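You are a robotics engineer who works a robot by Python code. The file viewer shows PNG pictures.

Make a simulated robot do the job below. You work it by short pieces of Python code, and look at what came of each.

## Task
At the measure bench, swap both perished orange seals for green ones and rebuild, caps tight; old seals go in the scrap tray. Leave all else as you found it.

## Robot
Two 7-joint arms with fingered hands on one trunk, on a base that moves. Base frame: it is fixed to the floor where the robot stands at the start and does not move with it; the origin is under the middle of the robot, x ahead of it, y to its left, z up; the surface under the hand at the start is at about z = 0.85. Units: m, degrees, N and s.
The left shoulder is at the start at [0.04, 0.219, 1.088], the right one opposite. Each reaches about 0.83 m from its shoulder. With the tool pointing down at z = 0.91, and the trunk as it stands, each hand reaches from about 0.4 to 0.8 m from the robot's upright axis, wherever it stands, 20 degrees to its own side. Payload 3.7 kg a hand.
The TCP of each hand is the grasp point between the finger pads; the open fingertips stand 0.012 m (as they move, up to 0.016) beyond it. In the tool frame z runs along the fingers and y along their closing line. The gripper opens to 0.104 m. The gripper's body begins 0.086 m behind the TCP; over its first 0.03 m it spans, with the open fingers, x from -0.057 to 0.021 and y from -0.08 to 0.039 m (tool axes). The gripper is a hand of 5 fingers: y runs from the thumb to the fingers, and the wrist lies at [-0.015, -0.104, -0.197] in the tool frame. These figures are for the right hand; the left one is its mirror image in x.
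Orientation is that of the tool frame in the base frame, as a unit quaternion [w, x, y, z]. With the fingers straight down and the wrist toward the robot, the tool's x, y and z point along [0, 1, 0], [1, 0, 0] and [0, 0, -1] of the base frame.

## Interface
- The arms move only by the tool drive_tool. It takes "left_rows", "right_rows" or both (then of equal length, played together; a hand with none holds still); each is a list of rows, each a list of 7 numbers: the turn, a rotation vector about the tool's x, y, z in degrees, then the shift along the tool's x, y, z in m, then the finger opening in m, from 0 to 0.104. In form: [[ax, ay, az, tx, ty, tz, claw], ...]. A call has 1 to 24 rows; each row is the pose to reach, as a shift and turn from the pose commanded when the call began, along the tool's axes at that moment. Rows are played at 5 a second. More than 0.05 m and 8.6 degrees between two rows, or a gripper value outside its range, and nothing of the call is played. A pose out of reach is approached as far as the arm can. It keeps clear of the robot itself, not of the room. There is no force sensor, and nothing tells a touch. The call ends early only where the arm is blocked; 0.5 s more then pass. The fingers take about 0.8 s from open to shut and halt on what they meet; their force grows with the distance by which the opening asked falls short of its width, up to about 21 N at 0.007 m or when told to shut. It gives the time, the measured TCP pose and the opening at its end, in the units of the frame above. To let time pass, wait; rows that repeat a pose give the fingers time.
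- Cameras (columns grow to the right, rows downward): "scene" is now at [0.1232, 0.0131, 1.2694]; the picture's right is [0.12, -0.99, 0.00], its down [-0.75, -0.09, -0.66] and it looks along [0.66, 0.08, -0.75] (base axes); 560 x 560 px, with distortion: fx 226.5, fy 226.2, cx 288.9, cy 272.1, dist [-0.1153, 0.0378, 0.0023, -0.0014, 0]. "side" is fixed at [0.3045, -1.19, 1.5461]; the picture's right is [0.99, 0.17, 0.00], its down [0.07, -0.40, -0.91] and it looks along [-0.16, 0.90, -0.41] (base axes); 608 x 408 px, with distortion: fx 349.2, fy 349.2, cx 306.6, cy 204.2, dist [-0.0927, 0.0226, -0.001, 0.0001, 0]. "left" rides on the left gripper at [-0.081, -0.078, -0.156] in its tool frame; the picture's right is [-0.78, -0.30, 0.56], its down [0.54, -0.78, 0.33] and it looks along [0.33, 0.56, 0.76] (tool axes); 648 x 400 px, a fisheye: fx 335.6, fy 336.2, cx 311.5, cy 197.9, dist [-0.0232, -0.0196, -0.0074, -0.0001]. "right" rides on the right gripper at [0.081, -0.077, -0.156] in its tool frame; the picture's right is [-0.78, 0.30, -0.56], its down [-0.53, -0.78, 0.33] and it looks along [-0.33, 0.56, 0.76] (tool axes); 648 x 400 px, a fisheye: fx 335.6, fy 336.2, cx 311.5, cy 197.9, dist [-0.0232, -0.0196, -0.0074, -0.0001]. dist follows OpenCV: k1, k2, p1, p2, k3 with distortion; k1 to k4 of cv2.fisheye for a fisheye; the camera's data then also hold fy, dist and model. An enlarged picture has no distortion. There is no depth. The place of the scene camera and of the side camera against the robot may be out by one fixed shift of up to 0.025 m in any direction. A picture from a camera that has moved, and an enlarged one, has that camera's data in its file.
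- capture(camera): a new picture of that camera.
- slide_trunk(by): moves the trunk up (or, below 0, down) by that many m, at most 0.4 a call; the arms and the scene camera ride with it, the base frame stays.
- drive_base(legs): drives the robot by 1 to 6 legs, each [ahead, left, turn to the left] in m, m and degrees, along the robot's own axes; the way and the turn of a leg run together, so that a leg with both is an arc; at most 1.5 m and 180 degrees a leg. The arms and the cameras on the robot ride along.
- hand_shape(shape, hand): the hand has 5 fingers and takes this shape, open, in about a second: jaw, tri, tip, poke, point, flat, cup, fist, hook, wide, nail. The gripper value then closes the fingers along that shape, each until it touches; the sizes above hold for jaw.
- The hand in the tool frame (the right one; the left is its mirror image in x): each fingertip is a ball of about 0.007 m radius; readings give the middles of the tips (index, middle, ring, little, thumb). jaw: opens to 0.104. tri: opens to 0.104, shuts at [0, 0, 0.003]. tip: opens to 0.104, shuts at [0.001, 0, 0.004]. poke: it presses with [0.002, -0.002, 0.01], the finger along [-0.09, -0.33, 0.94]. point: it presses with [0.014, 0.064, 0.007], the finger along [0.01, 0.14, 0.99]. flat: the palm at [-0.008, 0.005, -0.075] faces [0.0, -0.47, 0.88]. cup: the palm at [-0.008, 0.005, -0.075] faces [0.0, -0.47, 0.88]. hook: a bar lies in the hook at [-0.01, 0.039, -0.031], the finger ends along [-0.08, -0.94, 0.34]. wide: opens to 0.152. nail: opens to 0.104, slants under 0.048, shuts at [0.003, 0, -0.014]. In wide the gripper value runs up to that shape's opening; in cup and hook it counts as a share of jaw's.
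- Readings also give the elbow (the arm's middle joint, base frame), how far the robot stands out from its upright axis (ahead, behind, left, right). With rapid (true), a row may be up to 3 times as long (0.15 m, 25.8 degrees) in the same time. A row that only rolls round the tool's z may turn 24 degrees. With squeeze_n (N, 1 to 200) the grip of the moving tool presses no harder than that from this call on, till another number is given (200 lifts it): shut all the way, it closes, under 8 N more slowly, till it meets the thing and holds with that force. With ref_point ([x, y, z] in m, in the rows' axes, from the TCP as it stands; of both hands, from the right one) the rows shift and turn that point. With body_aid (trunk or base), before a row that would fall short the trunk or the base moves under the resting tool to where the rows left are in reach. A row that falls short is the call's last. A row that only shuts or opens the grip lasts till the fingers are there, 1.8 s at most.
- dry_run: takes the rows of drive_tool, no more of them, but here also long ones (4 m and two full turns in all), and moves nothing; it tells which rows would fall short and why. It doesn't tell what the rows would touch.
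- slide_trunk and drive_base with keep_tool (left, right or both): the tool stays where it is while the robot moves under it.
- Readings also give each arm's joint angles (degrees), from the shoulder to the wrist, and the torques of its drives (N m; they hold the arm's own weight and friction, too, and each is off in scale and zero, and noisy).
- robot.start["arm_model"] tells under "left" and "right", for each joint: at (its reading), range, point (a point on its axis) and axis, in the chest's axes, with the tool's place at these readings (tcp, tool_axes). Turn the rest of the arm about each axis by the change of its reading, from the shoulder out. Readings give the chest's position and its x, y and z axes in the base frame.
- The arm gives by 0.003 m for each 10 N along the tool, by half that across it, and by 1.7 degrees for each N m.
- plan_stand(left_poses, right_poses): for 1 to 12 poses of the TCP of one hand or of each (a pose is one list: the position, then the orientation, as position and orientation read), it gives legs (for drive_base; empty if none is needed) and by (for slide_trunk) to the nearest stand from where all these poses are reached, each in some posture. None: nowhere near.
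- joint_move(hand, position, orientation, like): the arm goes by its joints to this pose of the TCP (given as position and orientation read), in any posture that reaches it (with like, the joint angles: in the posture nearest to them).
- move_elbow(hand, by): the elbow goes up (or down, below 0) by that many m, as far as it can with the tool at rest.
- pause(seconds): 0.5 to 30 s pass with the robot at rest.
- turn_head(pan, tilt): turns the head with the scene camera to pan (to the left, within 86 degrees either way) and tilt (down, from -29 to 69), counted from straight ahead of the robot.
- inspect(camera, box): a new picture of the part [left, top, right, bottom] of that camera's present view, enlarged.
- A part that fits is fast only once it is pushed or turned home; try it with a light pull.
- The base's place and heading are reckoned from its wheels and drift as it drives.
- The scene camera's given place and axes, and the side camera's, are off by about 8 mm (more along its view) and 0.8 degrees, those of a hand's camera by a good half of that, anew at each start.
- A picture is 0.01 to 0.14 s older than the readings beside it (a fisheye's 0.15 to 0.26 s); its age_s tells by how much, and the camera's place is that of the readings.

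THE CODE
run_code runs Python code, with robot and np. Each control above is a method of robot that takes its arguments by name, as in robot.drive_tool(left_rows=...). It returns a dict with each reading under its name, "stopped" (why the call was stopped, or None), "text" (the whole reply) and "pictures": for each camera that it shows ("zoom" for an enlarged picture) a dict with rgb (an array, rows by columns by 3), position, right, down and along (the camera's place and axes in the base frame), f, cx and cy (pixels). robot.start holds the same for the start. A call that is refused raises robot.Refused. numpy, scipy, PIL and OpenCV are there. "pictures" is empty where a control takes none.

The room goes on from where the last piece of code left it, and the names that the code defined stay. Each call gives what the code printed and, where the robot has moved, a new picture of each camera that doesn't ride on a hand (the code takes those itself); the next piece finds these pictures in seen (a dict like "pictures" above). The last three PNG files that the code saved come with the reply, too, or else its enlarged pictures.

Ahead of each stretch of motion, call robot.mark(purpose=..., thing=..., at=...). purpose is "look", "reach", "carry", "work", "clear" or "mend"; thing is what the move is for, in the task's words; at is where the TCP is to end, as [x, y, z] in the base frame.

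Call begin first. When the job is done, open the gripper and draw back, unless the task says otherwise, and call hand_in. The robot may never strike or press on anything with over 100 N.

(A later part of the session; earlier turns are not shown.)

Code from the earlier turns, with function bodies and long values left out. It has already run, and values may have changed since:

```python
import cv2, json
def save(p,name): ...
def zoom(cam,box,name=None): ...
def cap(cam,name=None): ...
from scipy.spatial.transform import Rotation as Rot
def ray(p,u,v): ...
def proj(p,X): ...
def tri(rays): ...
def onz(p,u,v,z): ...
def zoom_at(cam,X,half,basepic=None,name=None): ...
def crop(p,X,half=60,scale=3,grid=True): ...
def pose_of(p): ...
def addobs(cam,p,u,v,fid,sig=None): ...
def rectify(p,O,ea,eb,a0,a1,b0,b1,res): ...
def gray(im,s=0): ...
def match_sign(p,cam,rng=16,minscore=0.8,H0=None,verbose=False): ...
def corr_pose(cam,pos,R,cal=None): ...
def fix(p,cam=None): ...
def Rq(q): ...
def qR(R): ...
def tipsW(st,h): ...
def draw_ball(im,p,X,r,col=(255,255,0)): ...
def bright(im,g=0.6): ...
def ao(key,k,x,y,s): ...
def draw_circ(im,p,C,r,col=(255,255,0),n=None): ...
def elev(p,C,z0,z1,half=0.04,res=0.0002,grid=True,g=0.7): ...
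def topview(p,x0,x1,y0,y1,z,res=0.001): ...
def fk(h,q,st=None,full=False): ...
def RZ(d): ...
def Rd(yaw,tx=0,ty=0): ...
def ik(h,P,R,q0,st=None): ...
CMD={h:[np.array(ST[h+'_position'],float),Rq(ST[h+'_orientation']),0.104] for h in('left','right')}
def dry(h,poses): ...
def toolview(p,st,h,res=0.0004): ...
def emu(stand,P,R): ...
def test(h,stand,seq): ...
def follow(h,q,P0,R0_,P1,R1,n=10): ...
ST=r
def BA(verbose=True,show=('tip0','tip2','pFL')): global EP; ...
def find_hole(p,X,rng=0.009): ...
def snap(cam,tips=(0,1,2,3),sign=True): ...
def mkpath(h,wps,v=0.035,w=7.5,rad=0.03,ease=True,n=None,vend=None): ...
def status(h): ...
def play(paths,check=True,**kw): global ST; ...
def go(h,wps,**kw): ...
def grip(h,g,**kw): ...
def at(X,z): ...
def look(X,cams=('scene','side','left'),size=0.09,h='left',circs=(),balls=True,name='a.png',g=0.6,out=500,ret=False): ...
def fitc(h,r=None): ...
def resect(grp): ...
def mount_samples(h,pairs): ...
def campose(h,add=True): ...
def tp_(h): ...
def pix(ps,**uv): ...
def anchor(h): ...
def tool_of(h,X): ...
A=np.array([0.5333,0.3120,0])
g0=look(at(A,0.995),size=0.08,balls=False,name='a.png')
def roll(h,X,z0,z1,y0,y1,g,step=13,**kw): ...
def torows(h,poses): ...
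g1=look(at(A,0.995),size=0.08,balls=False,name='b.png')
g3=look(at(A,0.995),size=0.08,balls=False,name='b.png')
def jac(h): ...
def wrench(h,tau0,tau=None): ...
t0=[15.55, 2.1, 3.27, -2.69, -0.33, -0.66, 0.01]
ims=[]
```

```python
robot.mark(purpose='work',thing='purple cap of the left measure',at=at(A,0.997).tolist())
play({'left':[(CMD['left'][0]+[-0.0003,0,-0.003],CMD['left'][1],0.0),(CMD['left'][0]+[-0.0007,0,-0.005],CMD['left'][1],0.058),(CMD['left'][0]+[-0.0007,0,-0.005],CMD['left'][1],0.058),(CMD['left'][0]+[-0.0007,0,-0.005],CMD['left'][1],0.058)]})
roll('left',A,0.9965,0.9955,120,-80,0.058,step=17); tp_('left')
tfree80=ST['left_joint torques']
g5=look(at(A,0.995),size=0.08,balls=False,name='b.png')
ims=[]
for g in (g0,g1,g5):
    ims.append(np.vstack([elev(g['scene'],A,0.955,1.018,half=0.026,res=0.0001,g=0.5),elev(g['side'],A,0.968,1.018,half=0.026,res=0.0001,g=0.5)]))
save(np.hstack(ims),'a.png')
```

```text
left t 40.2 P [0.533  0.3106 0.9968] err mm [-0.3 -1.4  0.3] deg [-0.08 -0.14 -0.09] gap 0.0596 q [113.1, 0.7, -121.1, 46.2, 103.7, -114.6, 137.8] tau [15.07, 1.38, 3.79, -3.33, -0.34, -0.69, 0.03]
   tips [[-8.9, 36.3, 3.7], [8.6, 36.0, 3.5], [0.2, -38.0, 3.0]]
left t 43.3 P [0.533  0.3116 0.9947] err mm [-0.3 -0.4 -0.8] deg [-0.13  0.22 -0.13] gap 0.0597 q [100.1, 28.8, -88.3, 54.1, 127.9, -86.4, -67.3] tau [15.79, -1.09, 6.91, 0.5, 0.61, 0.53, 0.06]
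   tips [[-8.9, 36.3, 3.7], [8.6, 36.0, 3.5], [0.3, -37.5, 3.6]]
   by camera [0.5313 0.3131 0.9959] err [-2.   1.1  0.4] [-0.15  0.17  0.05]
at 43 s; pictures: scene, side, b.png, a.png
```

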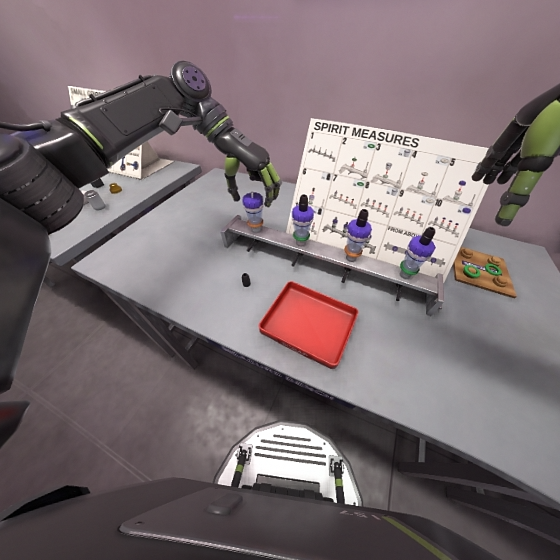

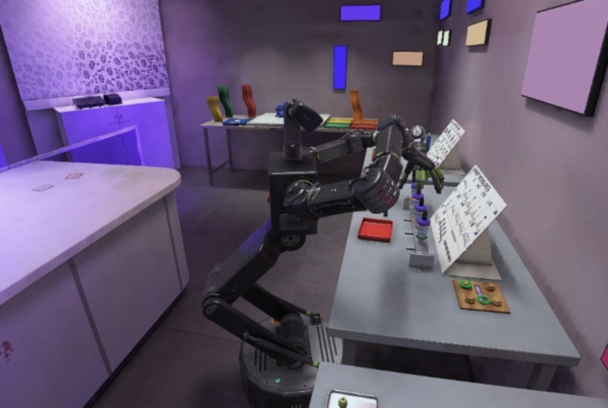

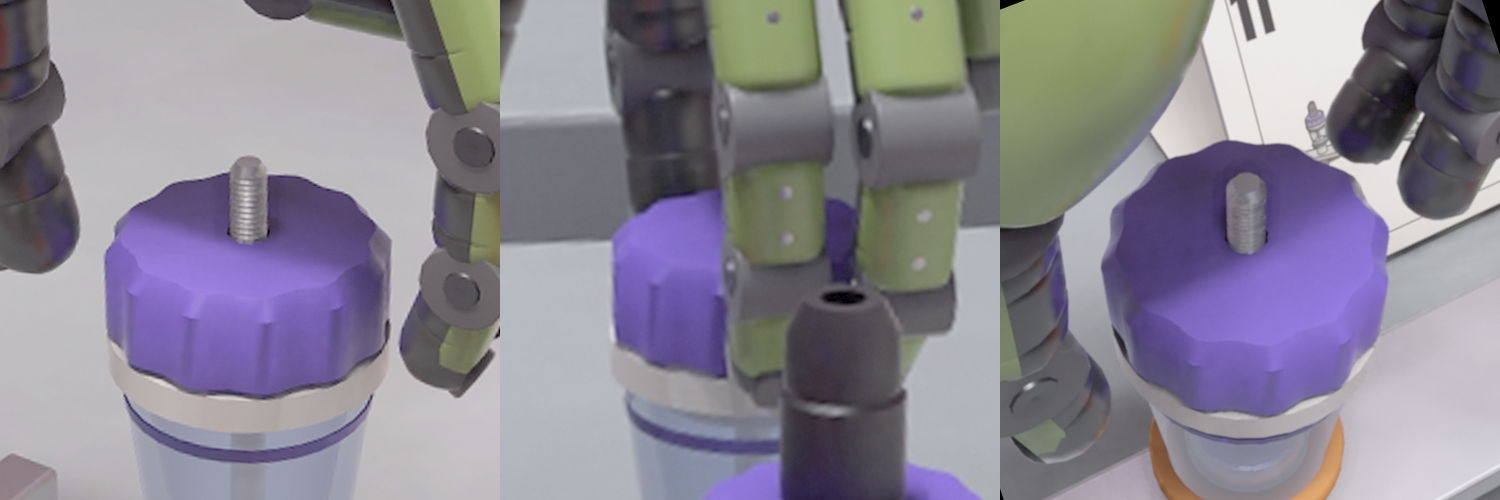

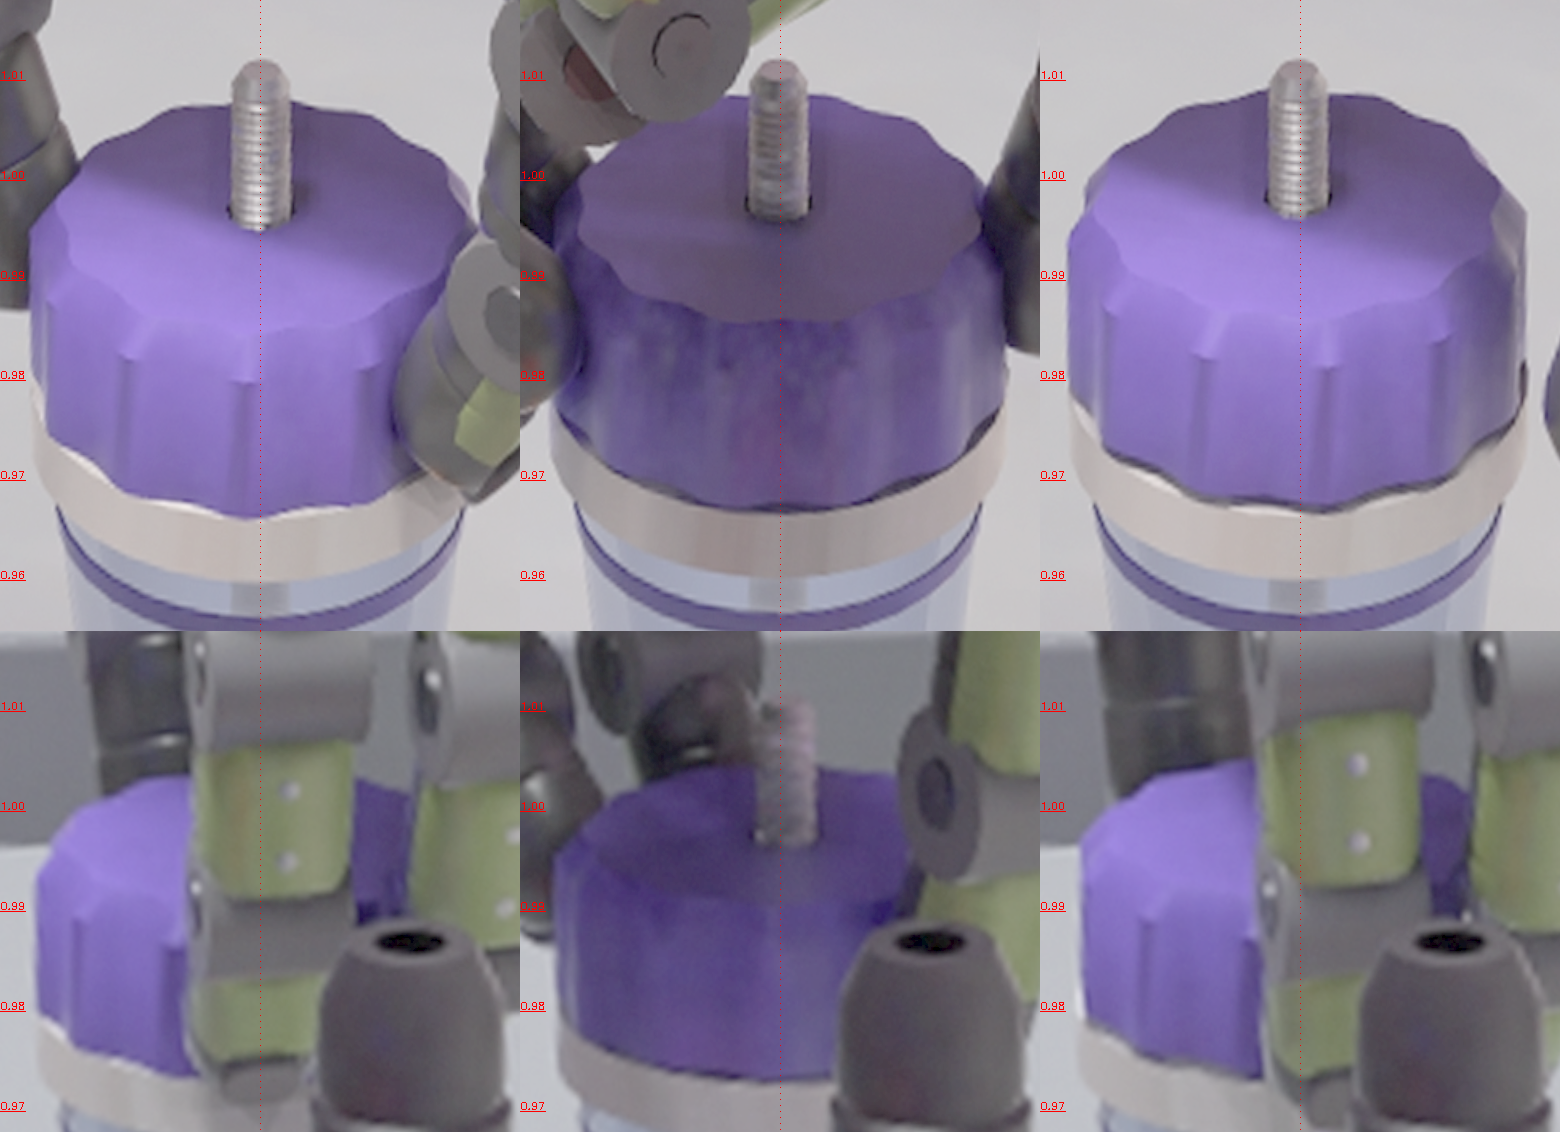

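```python
grip('left',0.0,squeeze_n=14); fitc('left')
roll('left',A,0.9955,0.9985,-80,120,0.0); fitc('left'); tp_('left'); wrench('left',t0)
g6=look(at(A,0.995),size=0.08,balls=False,name='b.png')
```

```text
left t 44.6 P [0.5333 0.3114 0.9943] err mm [ 0.  -0.6 -1.2] deg [0.09 0.24 0.21] gap 0.0383 q [100.1, 28.7, -88.4, 54.2, 127.8, -86.3, -67.1] tau [15.2, 0.25, 7.63, 0.17, 0.54, 0.45, 0.04]
   tips [[-9.4, 24.9, 3.7], [8.3, 25.8, 4.0], [0.3, -27.9, 3.3]]
   grip centre tool mm [ 0.8 -0.5] radius 20.4 world [0.5339 0.3121 0.9906]
left t 48.4 P [0.5344 0.3128 0.9979] err mm [ 1.1  0.8 -0.6] deg [0.05 0.25 0.27] gap 0.0346 q [114.0, -0.2, -124.4, 45.8, 106.6, -113.5, 137.4] tau [17.94, 0.63, 4.64, -4.55, -0.32, -1.84, -0.03]
   tips [[-8.7, 23.6, 4.0], [8.4, 24.8, 4.0], [0.1, -28.3, 2.9]]
   grip centre tool mm [ 1.6 -1.3] radius 20.0 world [0.5336 0.3108 0.9943]
   by camera [0.538  0.3148 0.9967] err [ 4.7  2.8 -1.8] [0.17 0.16 0.18]
   hand exerts F [-1.7 -1.6  7.5] M [-0.06  0.31  0.21]
at 48 s; pictures: scene, side, b.png
```

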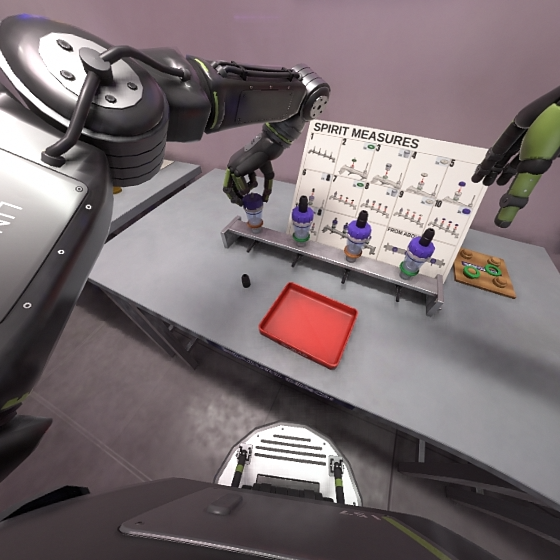

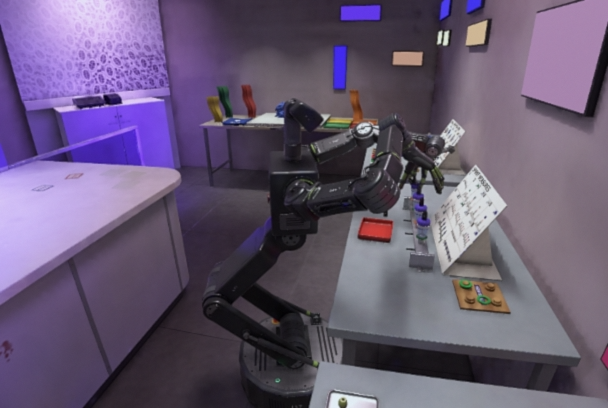

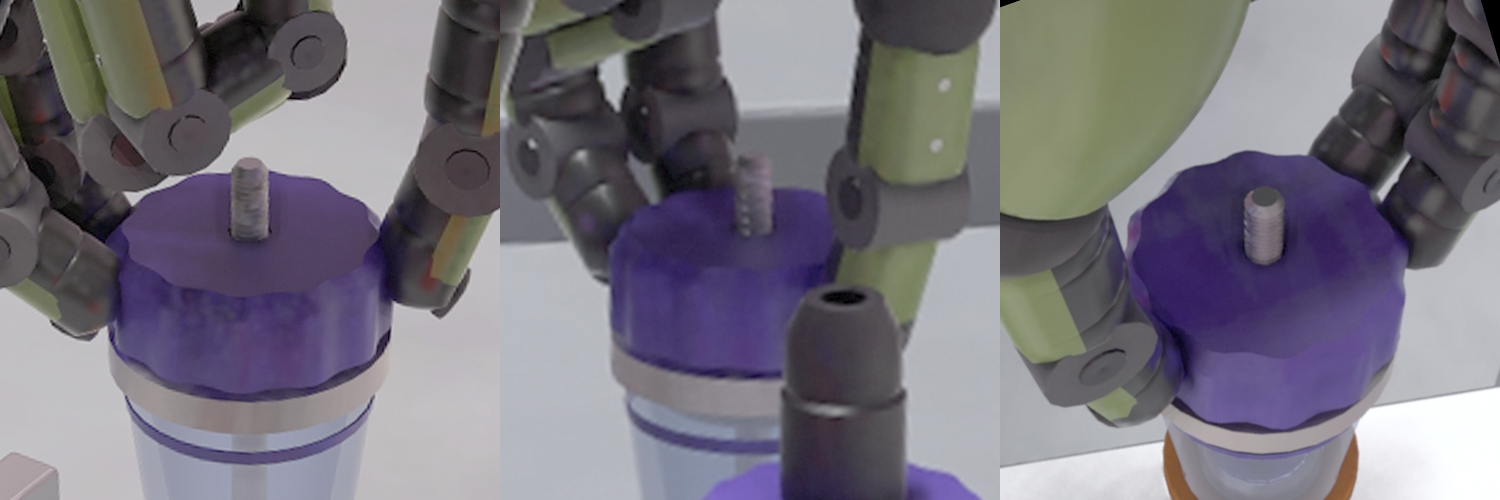

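```python
def capz(p,X):
    res=0.0001; im=elev(p,X,0.95,1.04,half=0.026,res=res,grid=False,g=0.6).astype(float)
    pur=(im[...,2]-im[...,1])>22
    cols=list(range(300,345)); ys=[np.argmax(cv2.blur(pur[:,c].astype(np.float32)[:,None],(1,9))[:,0]>0.9) for c in cols]
    return 1.04-np.median(ys)*res
print([round(capz(g['scene'],A),4) for g in (g0,g1,g3,g5,g6)])
def release_back(h,X,zc,y1,y0,g=0.058):
    P,R,_=CMD[h]; Pn=at(P,zc)
    play({h:[((P+Pn)/2,R,g),(Pn,R,g),(Pn,R,g)]})
    roll(h,X,zc,zc,y1,y0,g,step=19)
zc=0.9955; zprev=capz(g6['scene'],A); nst=3
for k in range(2):
    zc+=0.0005
    release_back('left',A,zc,120,-80); grip('left',0.0,squeeze_n=14)
    roll('left',A,zc,zc+0.003,-80,120,0.0,step=16); wrench('left',t0); nst+=1
    g7=look(at(A,0.995),size=0.08,balls=False,name='b.png'); z=capz(g7['scene'],A); print('stroke',nst,'cap',z,z-zprev)
    if z-zprev>0.0013: break
    zprev=z
```

```text
[np.float64(1.0066), np.float64(1.0077), np.float64(1.0082), np.float64(1.0081), np.float64(1.0082)]
left t 49.5 P [0.5324 0.3106 0.9952] err mm [-0.9 -1.4 -0.8] deg [0.19 0.17 0.02] gap 0.0595 q [113.9, -0.2, -124.4, 45.7, 106.5, -113.4, 137.2] tau [15.05, 1.72, 3.38, -3.57, -0.39, -0.59, 0.03]
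   tips [[-9.3, 37.1, 5.2], [7.8, 37.3, 3.9], [0.7, -38.4, 2.9]]
left t 53.1 P [0.5329 0.311  0.9954] err mm [-0.4 -1.  -0.6] deg [ 0.    0.   -0.13] gap 0.0597 q [100.3, 28.7, -88.9, 54.3, 128.1, -86.1, -67.5] tau [14.91, -1.44, 7.4, 0.09, 0.7, 0.41, 0.01]
   tips [[-9.3, 37.1, 5.2], [8.7, 37.1, 4.6], [0.7, -37.2, 3.0]]
left t 55.2 P [0.5342 0.3095 0.9946] err mm [ 0.9 -2.5 -1.4] deg [ 0.    0.   -0.02] gap 0.0369 q [100.3, 28.9, -88.8, 54.7, 128.1, -85.9, -67.3] tau [15.8, 1.55, 7.82, 0.0, 0.55, -0.34, 0.11]
   tips [[-8.1, 25.3, 4.7], [9.4, 24.5, 4.2], [0.2, -27.4, 3.6]]
left t 58.6 P [0.5328 0.3113 0.997 ] err mm [-0.5 -0.7 -2. ] deg [-0.14  0.08 -0.09] gap 0.0356 q [113.4, 0.5, -121.7, 46.0, 104.3, -114.7, 137.4] tau [19.42, 0.79, 4.35, -5.07, -0.91, -1.12, 0.11]
   tips [[-8.1, 25.3, 4.7], [8.8, 24.3, 4.7], [-1.3, -28.0, 3.1]]
   hand exerts F [ 2.1 -0.7  8.8] M [-0.04  0.25  0.17]
stroke 4 cap 1.0093 0.001100000000000101
left t 59.7 P [0.5334 0.3112 0.9961] err mm [ 0.1 -0.8 -0.4] deg [ 0.   0.  -0.2] gap 0.0572 q [113.4, 0.6, -121.6, 46.2, 104.1, -114.6, 137.5] tau [14.58, 2.08, 3.42, -3.34, -0.32, -0.71, 0.06]
   tips [[-9.2, 37.1, 4.5], [8.4, 36.6, 3.7], [-0.5, -36.7, 3.3]]
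left t 62.5 P [0.5338 0.3108 0.9957] err mm [ 0.5 -1.2 -0.8] deg [-0.23 -0.02 -0.48] gap 0.0585 q [100.2, 28.6, -88.7, 53.7, 128.5, -86.5, -68.0] tau [15.75, -0.79, 6.75, 0.26, 0.61, 0.35, 0.04]
   tips [[-9.2, 37.1, 4.5], [8.4, 36.6, 3.7], [-0.5, -36.7, 3.3]]
left t 63.8 P [0.5335 0.3109 0.9966] err mm [ 0.2 -1.1  0.1] deg [-0.01  0.11 -0.24] gap 0.0371 q [100.3, 28.5, -88.8, 53.8, 128.3, -86.3, -67.7] tau [15.12, 0.59, 7.2, -0.55, 0.62, 0.28, -0.07]
   tips [[-9.0, 25.0, 4.2], [8.4, 24.6, 3.8], [-1.0, -28.2, 3.2]]
left t 67.1 P [0.5324 0.3115 0.998 ] err mm [-0.9 -0.5 -1.5] deg [ 0.06 -0.22  0.27] gap 0.0355 q [114.1, 0.4, -123.3, 46.5, 105.9, -113.8, 138.0] tau [16.8, 0.48, 3.73, -3.77, -0.01, -2.53, -0.1]
   tips [[-9.2, 23.4, 2.9], [8.7, 25.2, 3.8], [-0.4, -28.2, 3.4]]
   hand exerts F [-5.5 -1.1  5.5] M [0.04 0.32 0.21]
stroke 5 cap 1.0098 0.0004999999999999449
at 67 s; pictures: scene, side, b.png
```

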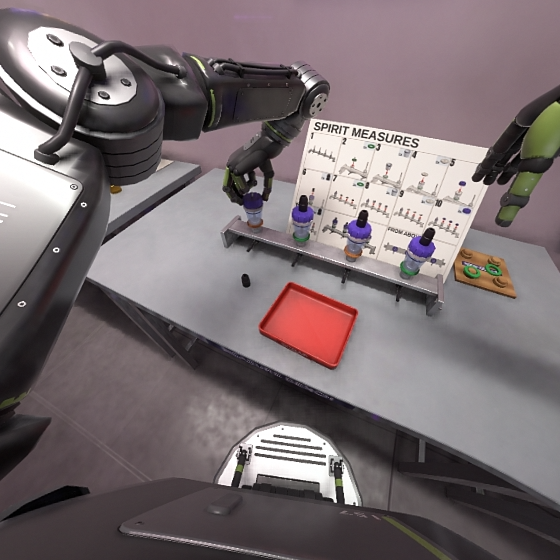

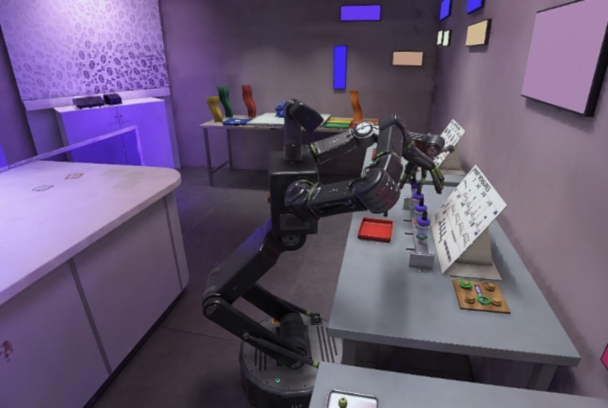

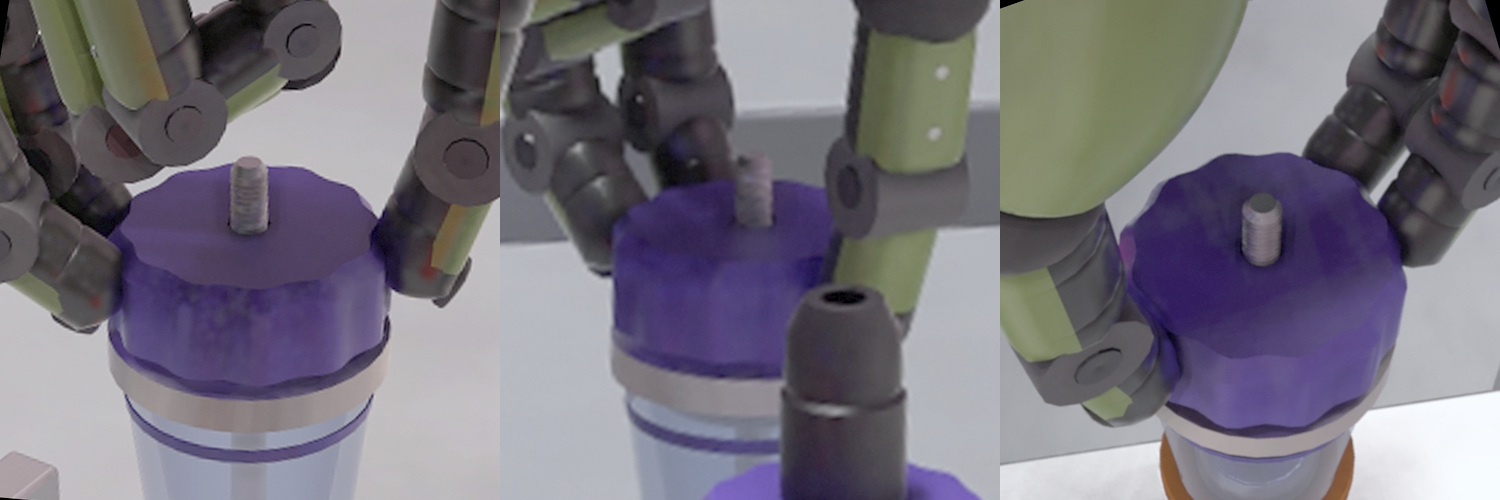

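```python
zprev=z
for k in range(1):
    zc+=0.0006
    release_back('left',A,zc,120,-80); 
    g8=look(at(A,0.995),size=0.08,balls=False,name='a.png'); print('released',capz(g8['scene'],A))
    grip('left',0.0,squeeze_n=14)
    roll('left',A,zc,zc+0.003,-80,120,0.0,step=16); wrench('left',t0); nst+=1
    g7=look(at(A,0.995),size=0.08,balls=False,name='b.png'); z=capz(g7['scene'],A); print('stroke',nst,'cap',z,z-zprev)
    if z-zprev>0.0013: break
    zprev=z
```

```text
left t 68.2 P [0.5344 0.3117 0.9979] err mm [ 1.1 -0.3  0.8] deg [ 0.14 -0.08  0.02] gap 0.0585 q [113.8, 0.1, -123.4, 45.9, 105.7, -113.9, 137.4] tau [15.16, 1.2, 3.41, -3.21, -0.39, -0.62, 0.0]
   tips [[-9.4, 35.1, 3.3], [9.5, 37.1, 3.3], [0.4, -37.8, 2.8]]
left t 71.1 P [0.5341 0.3119 0.9976] err mm [ 0.8 -0.1  0.5] deg [ 0.01 -0.11 -0.36] gap 0.0592 q [100.6, 28.6, -88.4, 53.8, 128.0, -86.8, -67.6] tau [15.7, -1.0, 7.11, 0.34, 0.6, 0.49, 0.09]
   tips [[-9.4, 35.1, 3.3], [8.6, 36.4, 3.6], [-0.2, -37.6, 2.8]]
released 1.0096
left t 72.4 P [0.5332 0.3114 0.9977] err mm [-0.1 -0.6  0.6] deg [ 0.35 -0.08 -0.02] gap 0.039 q [100.6, 28.5, -88.5, 53.8, 127.9, -86.7, -67.4] tau [15.11, 0.61, 7.45, -0.16, 0.51, 0.27, -0.03]
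   tips [[-8.3, 25.8, 3.9], [9.3, 26.2, 3.6], [-0.3, -27.3, 3.4]]
left t 75.7 P [0.5311 0.3114 0.9995] err mm [-2.2 -0.6 -0.6] deg [ 0.14 -0.08  0.02] gap 0.0371 q [113.8, 0.6, -122.0, 46.3, 104.6, -114.5, 137.6] tau [14.51, 1.34, 3.24, -3.54, -0.44, -0.96, 0.0]
   tips [[-8.3, 25.8, 3.9], [8.7, 24.3, 3.5], [-0.3, -27.3, 3.4]]
   hand exerts F [ 0.2  0.8 -0.3] M [0.05 0.24 0.1 ]
stroke 6 cap 1.0115 0.0017000000000000348
at 76 s; pictures: scene, side, a.png, b.png
```

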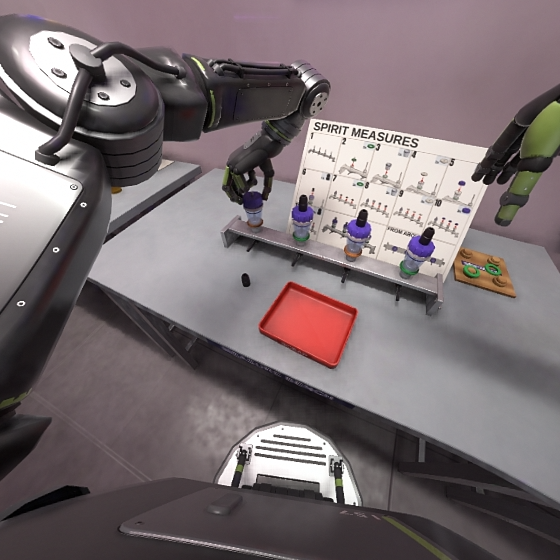

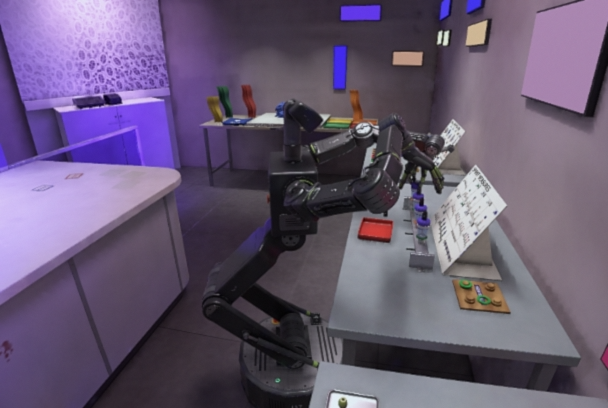

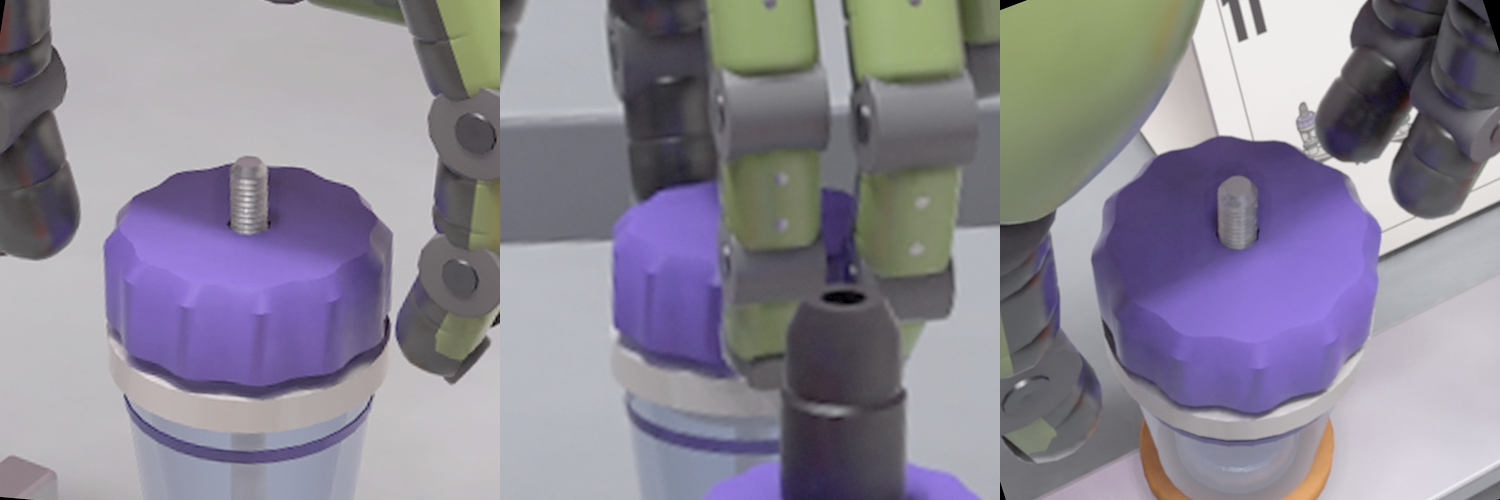

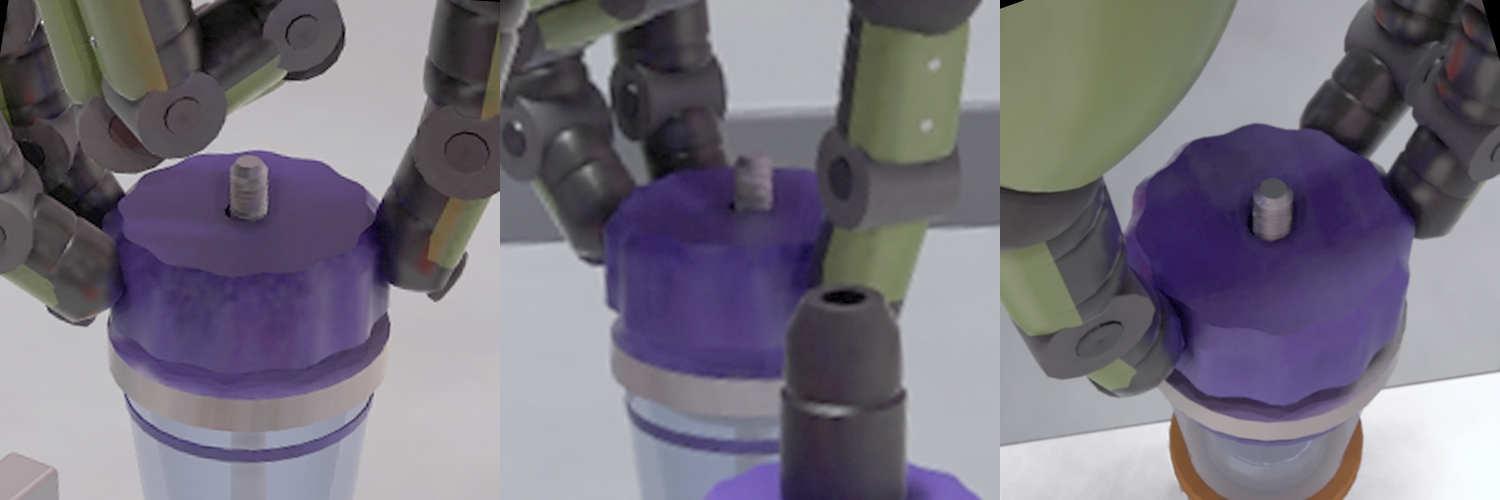

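```python
capA_park=np.array([0.415,0.365,0])
robot.mark(purpose='carry',thing='purple cap of the left measure',at=[0.415,0.365,0.863])
P0=CMD['left'][0].copy()
pth=mkpath('left',[(at(P0,1.028),None,0),(at(P0,1.05),Rd(105),0),(at(capA_park,1.02)+[0.02,-0.01,0],Rd(25),0),(at(capA_park,0.92),Rd(-10),0),(at(capA_park,0.868),Rd(-10),0)],v=[0.009,0.02,0.035,0.035,0.018],rad=0.02,w=7.8)
print(len(pth)); play({'left':pth}); tp_('left'); fitc('left')
ps=look(at(capA_park,0.865),circs=[(at(capA_park,0.849),0.0225)],size=0.1,balls=False)
```

```text
25
left t 82.2 P [0.414  0.3641 0.8677] err mm [-1.  -0.9 -0.3] deg [-0.15  0.18  0.02] gap 0.0376 q [114.0, 63.1, -123.8, 118.6, 70.7, -42.7, 39.2] tau [8.69, -5.21, 9.28, 0.19, -0.28, 0.79, 0.05]
   tips [[-9.0, 25.3, 3.9], [8.7, 24.3, 3.5], [0.3, -27.1, 2.3]]
   by camera [0.4145 0.3649 0.8673] err [-0.5 -0.1 -0.7] [-0.13  0.2  -0.05]
   grip centre tool mm [-1.6 -0.4] radius 19.8 world [0.4133 0.3626 0.8645]
at 82 s; pictures: scene, side, a.png
```

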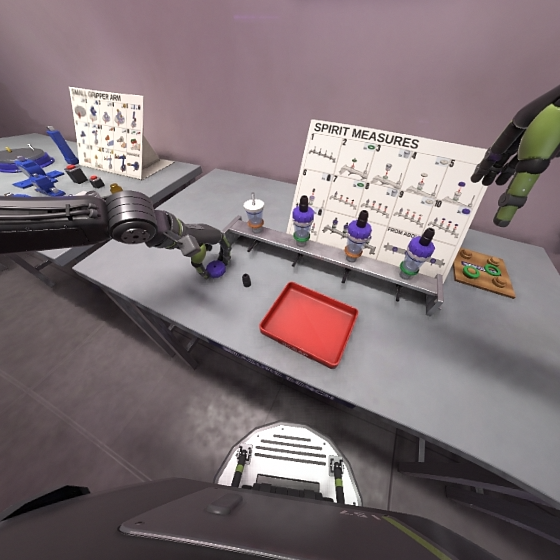

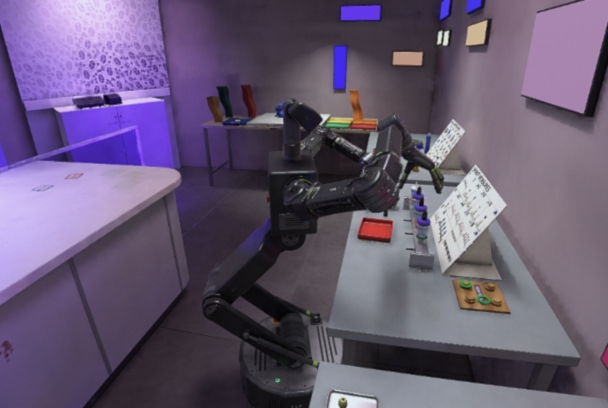

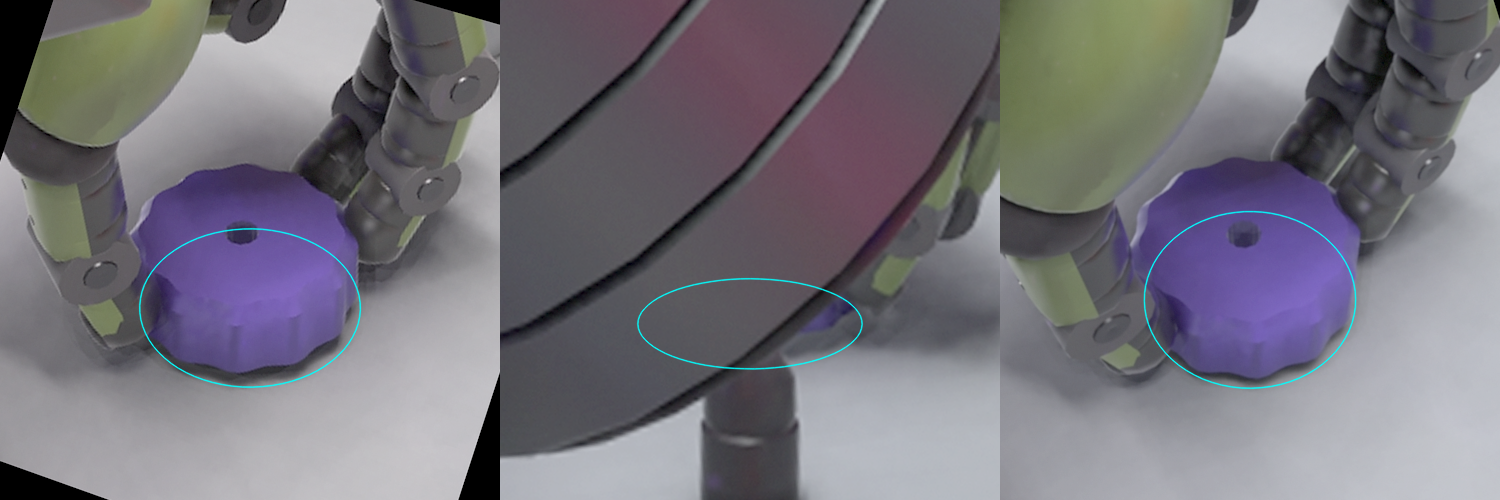

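```python
go('left',[(at(capA_park,0.8627),None,0)],v=0.003); tp_('left')
capA_pose=[x.copy() for x in CMD['left'][:2]]
robot.mark(purpose='clear',thing='purple cap of the left measure',at=[0.415,0.365,0.92])
grip('left',0.062)
pcapA=look(at(capA_park,0.865),cams=('scene','left'),circs=[(at(capA_park,0.865),0.0034)],size=0.1,balls=False,name='a.png')
robot.mark(purpose='reach',thing='chamber of the left measure',at=at(A,0.951).tolist())
go('left',[(at(capA_park,0.93),None,0.062),(at(capA_park,1.025)+[0.025,-0.01,0],Rd(-25),0.066),(at(A,1.05),Rd(-45),0.066),(at(A,1.005),Rd(-45),0.066)],v=[0.03,0.035,0.035,0.02]); tp_('left')
ps=look(at(A,0.975),circs=[(at(A,0.9815),0.0225),(at(A,1.011),0.002)],size=0.13,name='b.png')
```

```text
left t 83.3 P [0.4155 0.3651 0.8633] err mm [0.5 0.1 0.6] deg [-0.15  0.18 -0.07] gap 0.0376 q [113.2, 62.9, -123.8, 118.3, 69.9, -42.2, 39.5] tau [8.41, -4.05, 7.89, -0.37, -0.15, 0.66, 0.01]
   tips [[-9.0, 25.3, 3.9], [8.7, 24.3, 3.5], [0.8, -27.3, 3.0]]
   by camera [0.4158 0.3632 0.8642] err [ 0.8 -1.8  1.5] [-0.28  0.1  -0.08]
left t 84.8 P [0.4155 0.3654 0.8628] err mm [0.5 0.4 0.1] deg [-0.15  0.18  0.02] gap 0.0626 q [113.2, 62.9, -123.9, 118.3, 69.8, -42.1, 39.6] tau [9.31, -3.75, 8.66, -0.1, -0.25, 0.84, 0.01]
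   tips [[-9.4, 38.2, 3.4], [8.6, 38.3, 3.8], [0.1, -39.0, 2.7]]
left t 87.6 P [0.5332 0.3132 1.0042] err mm [-0.1  1.2 -0.8] deg [ 0.15 -0.06 -0.08] gap 0.0662 q [110.2, 39.0, -101.5, 77.3, 120.3, -61.0, -26.6] tau [13.67, -1.5, 8.65, -1.06, 0.32, 1.0, 0.07]
   tips [[-9.4, 39.7, 3.5], [8.5, 39.8, 3.5], [-0.5, -41.6, 2.2]]
   by camera [0.5331 0.313  1.0045] err [-0.2  1.  -0.5] [ 0.2   0.02 -0.1 ]
at 88 s; pictures: scene, side, a.png, b.png
```

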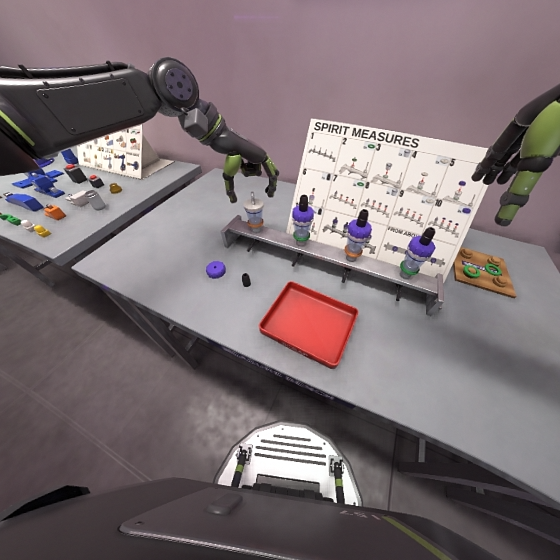

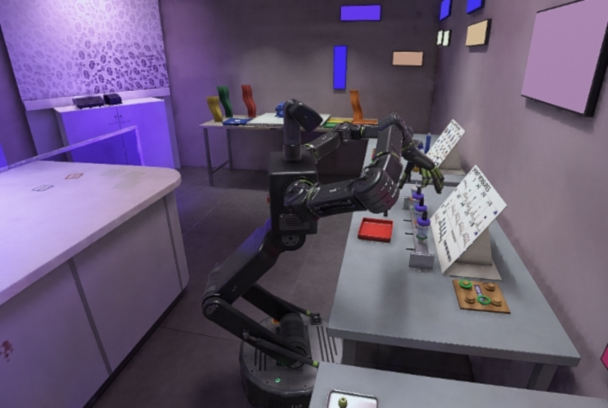

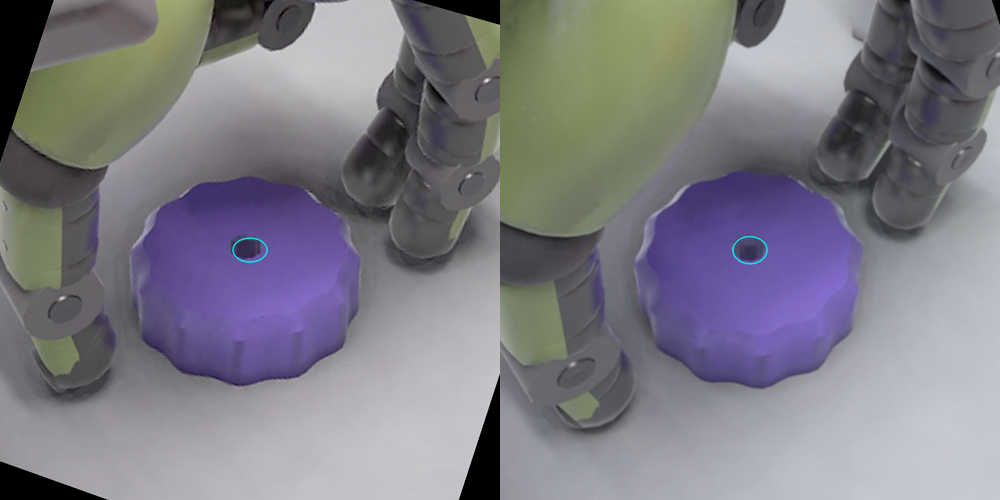

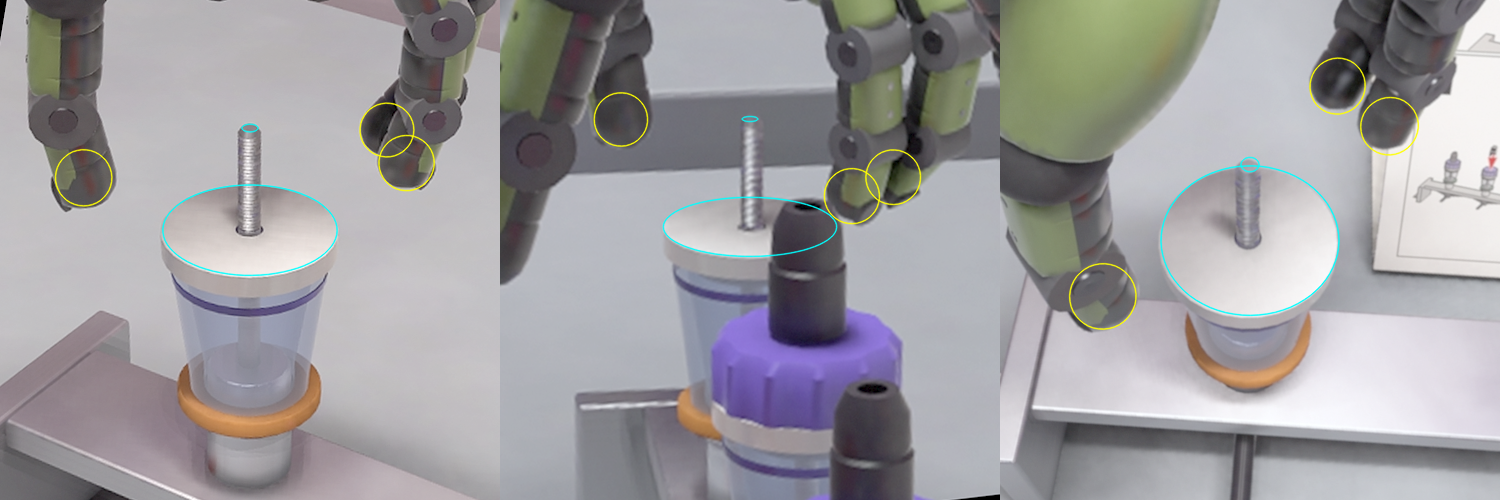

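```python
go('left',[(at(A,0.952),None,0.066)],v=0.015); tfree=ST['left_joint torques']
grip('left',0.0,squeeze_n=8); fitc('left'); tp_('left'); wrench('left',tfree)
chA_pose=[x.copy() for x in CMD['left'][:2]]
chA0=look(at(A,0.965),size=0.1,name='a.png',balls=False)
```

```text
left t 89.0 P [0.5336 0.3117 0.9524] err mm [ 0.3 -0.3  0.4] deg [ 0.15 -0.06 -0.08] gap 0.0662 q [105.7, 40.1, -103.6, 80.3, 118.0, -54.8, -27.0] tau [13.33, -2.11, 8.93, -0.74, 0.26, 0.99, 0.08]
   tips [[-9.4, 39.7, 3.5], [8.5, 39.8, 3.5], [-0.5, -41.6, 2.2]]
left t 91.3 P [0.5338 0.3114 0.9525] err mm [ 0.5 -0.6  0.5] deg [ 0.15 -0.06 -0.08] gap 0.0289 q [105.7, 40.0, -103.6, 80.3, 117.9, -54.8, -27.0] tau [13.75, -0.93, 9.11, -1.46, 0.29, 0.78, 0.02]
   tips [[-8.1, 19.2, 4.2], [8.8, 20.0, 3.5], [0.0, -23.8, 3.1]]
   grip centre tool mm [ 1.3 -1.3] radius 15.6 world [0.5338 0.3133 0.9489]
   by camera [0.5327 0.3119 0.9521] err [-0.6 -0.1  0.1] [ 0.15 -0.   -0.21]
   hand exerts F [-1.2  2.2  1.5] M [-0.24  0.03 -0.15]
at 91 s; pictures: scene, side, a.png
```

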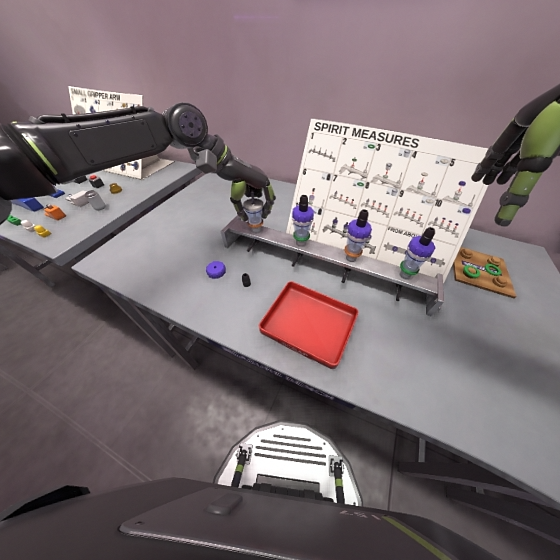

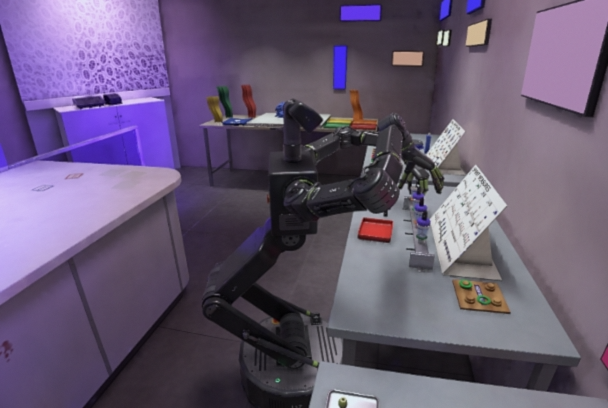

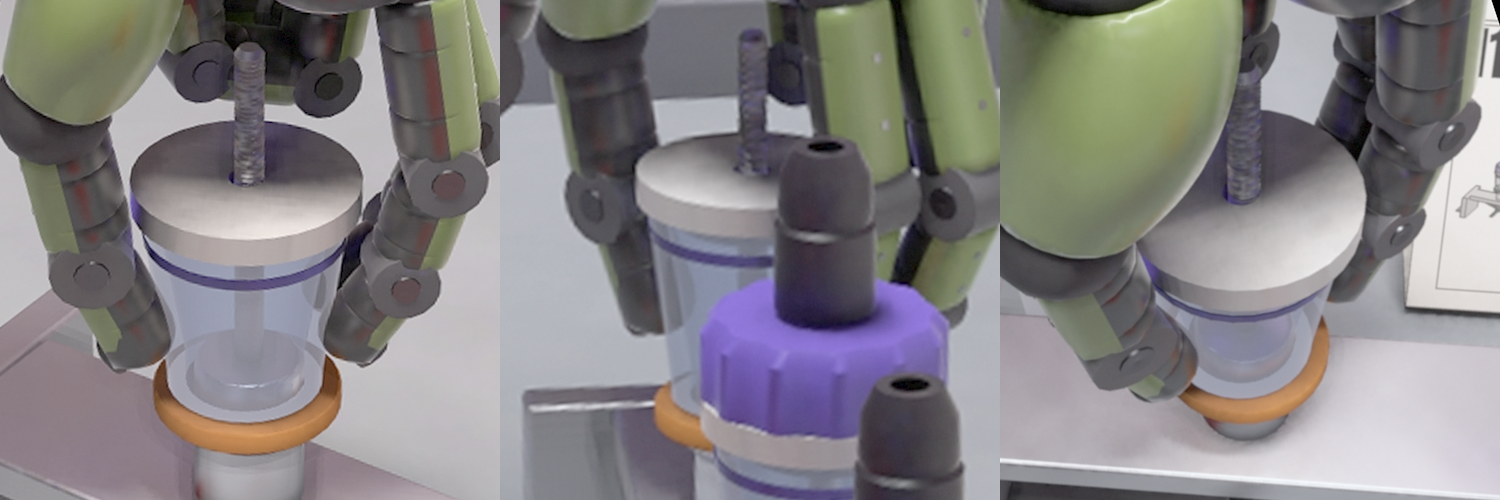

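```python
robot.mark(purpose='carry',thing='chamber and washer of the left measure',at=at(A,1.04).tolist())
go('left',[(at(A,0.974),None,0.0)],v=0.008); fitc('left'); tp_('left'); wrench('left',tfree)
chA1=look(at(A,0.98),size=0.1,name='a.png',balls=False)
```

```text
left t 92.6 P [0.5334 0.3109 0.9746] err mm [ 0.1 -1.1  0.6] deg [ 0.15 -0.06 -0.08] gap 0.0266 q [108.2, 39.6, -103.8, 79.5, 119.5, -56.7, -26.8] tau [13.75, -2.35, 9.64, -1.76, 0.4, 0.84, -0.02]
   tips [[-8.2, 19.2, 4.0], [8.8, 20.0, 3.5], [0.0, -23.8, 3.1]]
   grip centre tool mm [ 1.3 -1.3] radius 15.6 world [0.5334 0.3127 0.9711]
   by camera [0.5315 0.3103 0.973 ] err [-1.8 -1.7 -1. ] [ 0.2  -0.11 -0.16]
   hand exerts F [-0.   1.5  1.9] M [-0.19  0.21 -0.28]
at 93 s; pictures: scene, side, a.png
```

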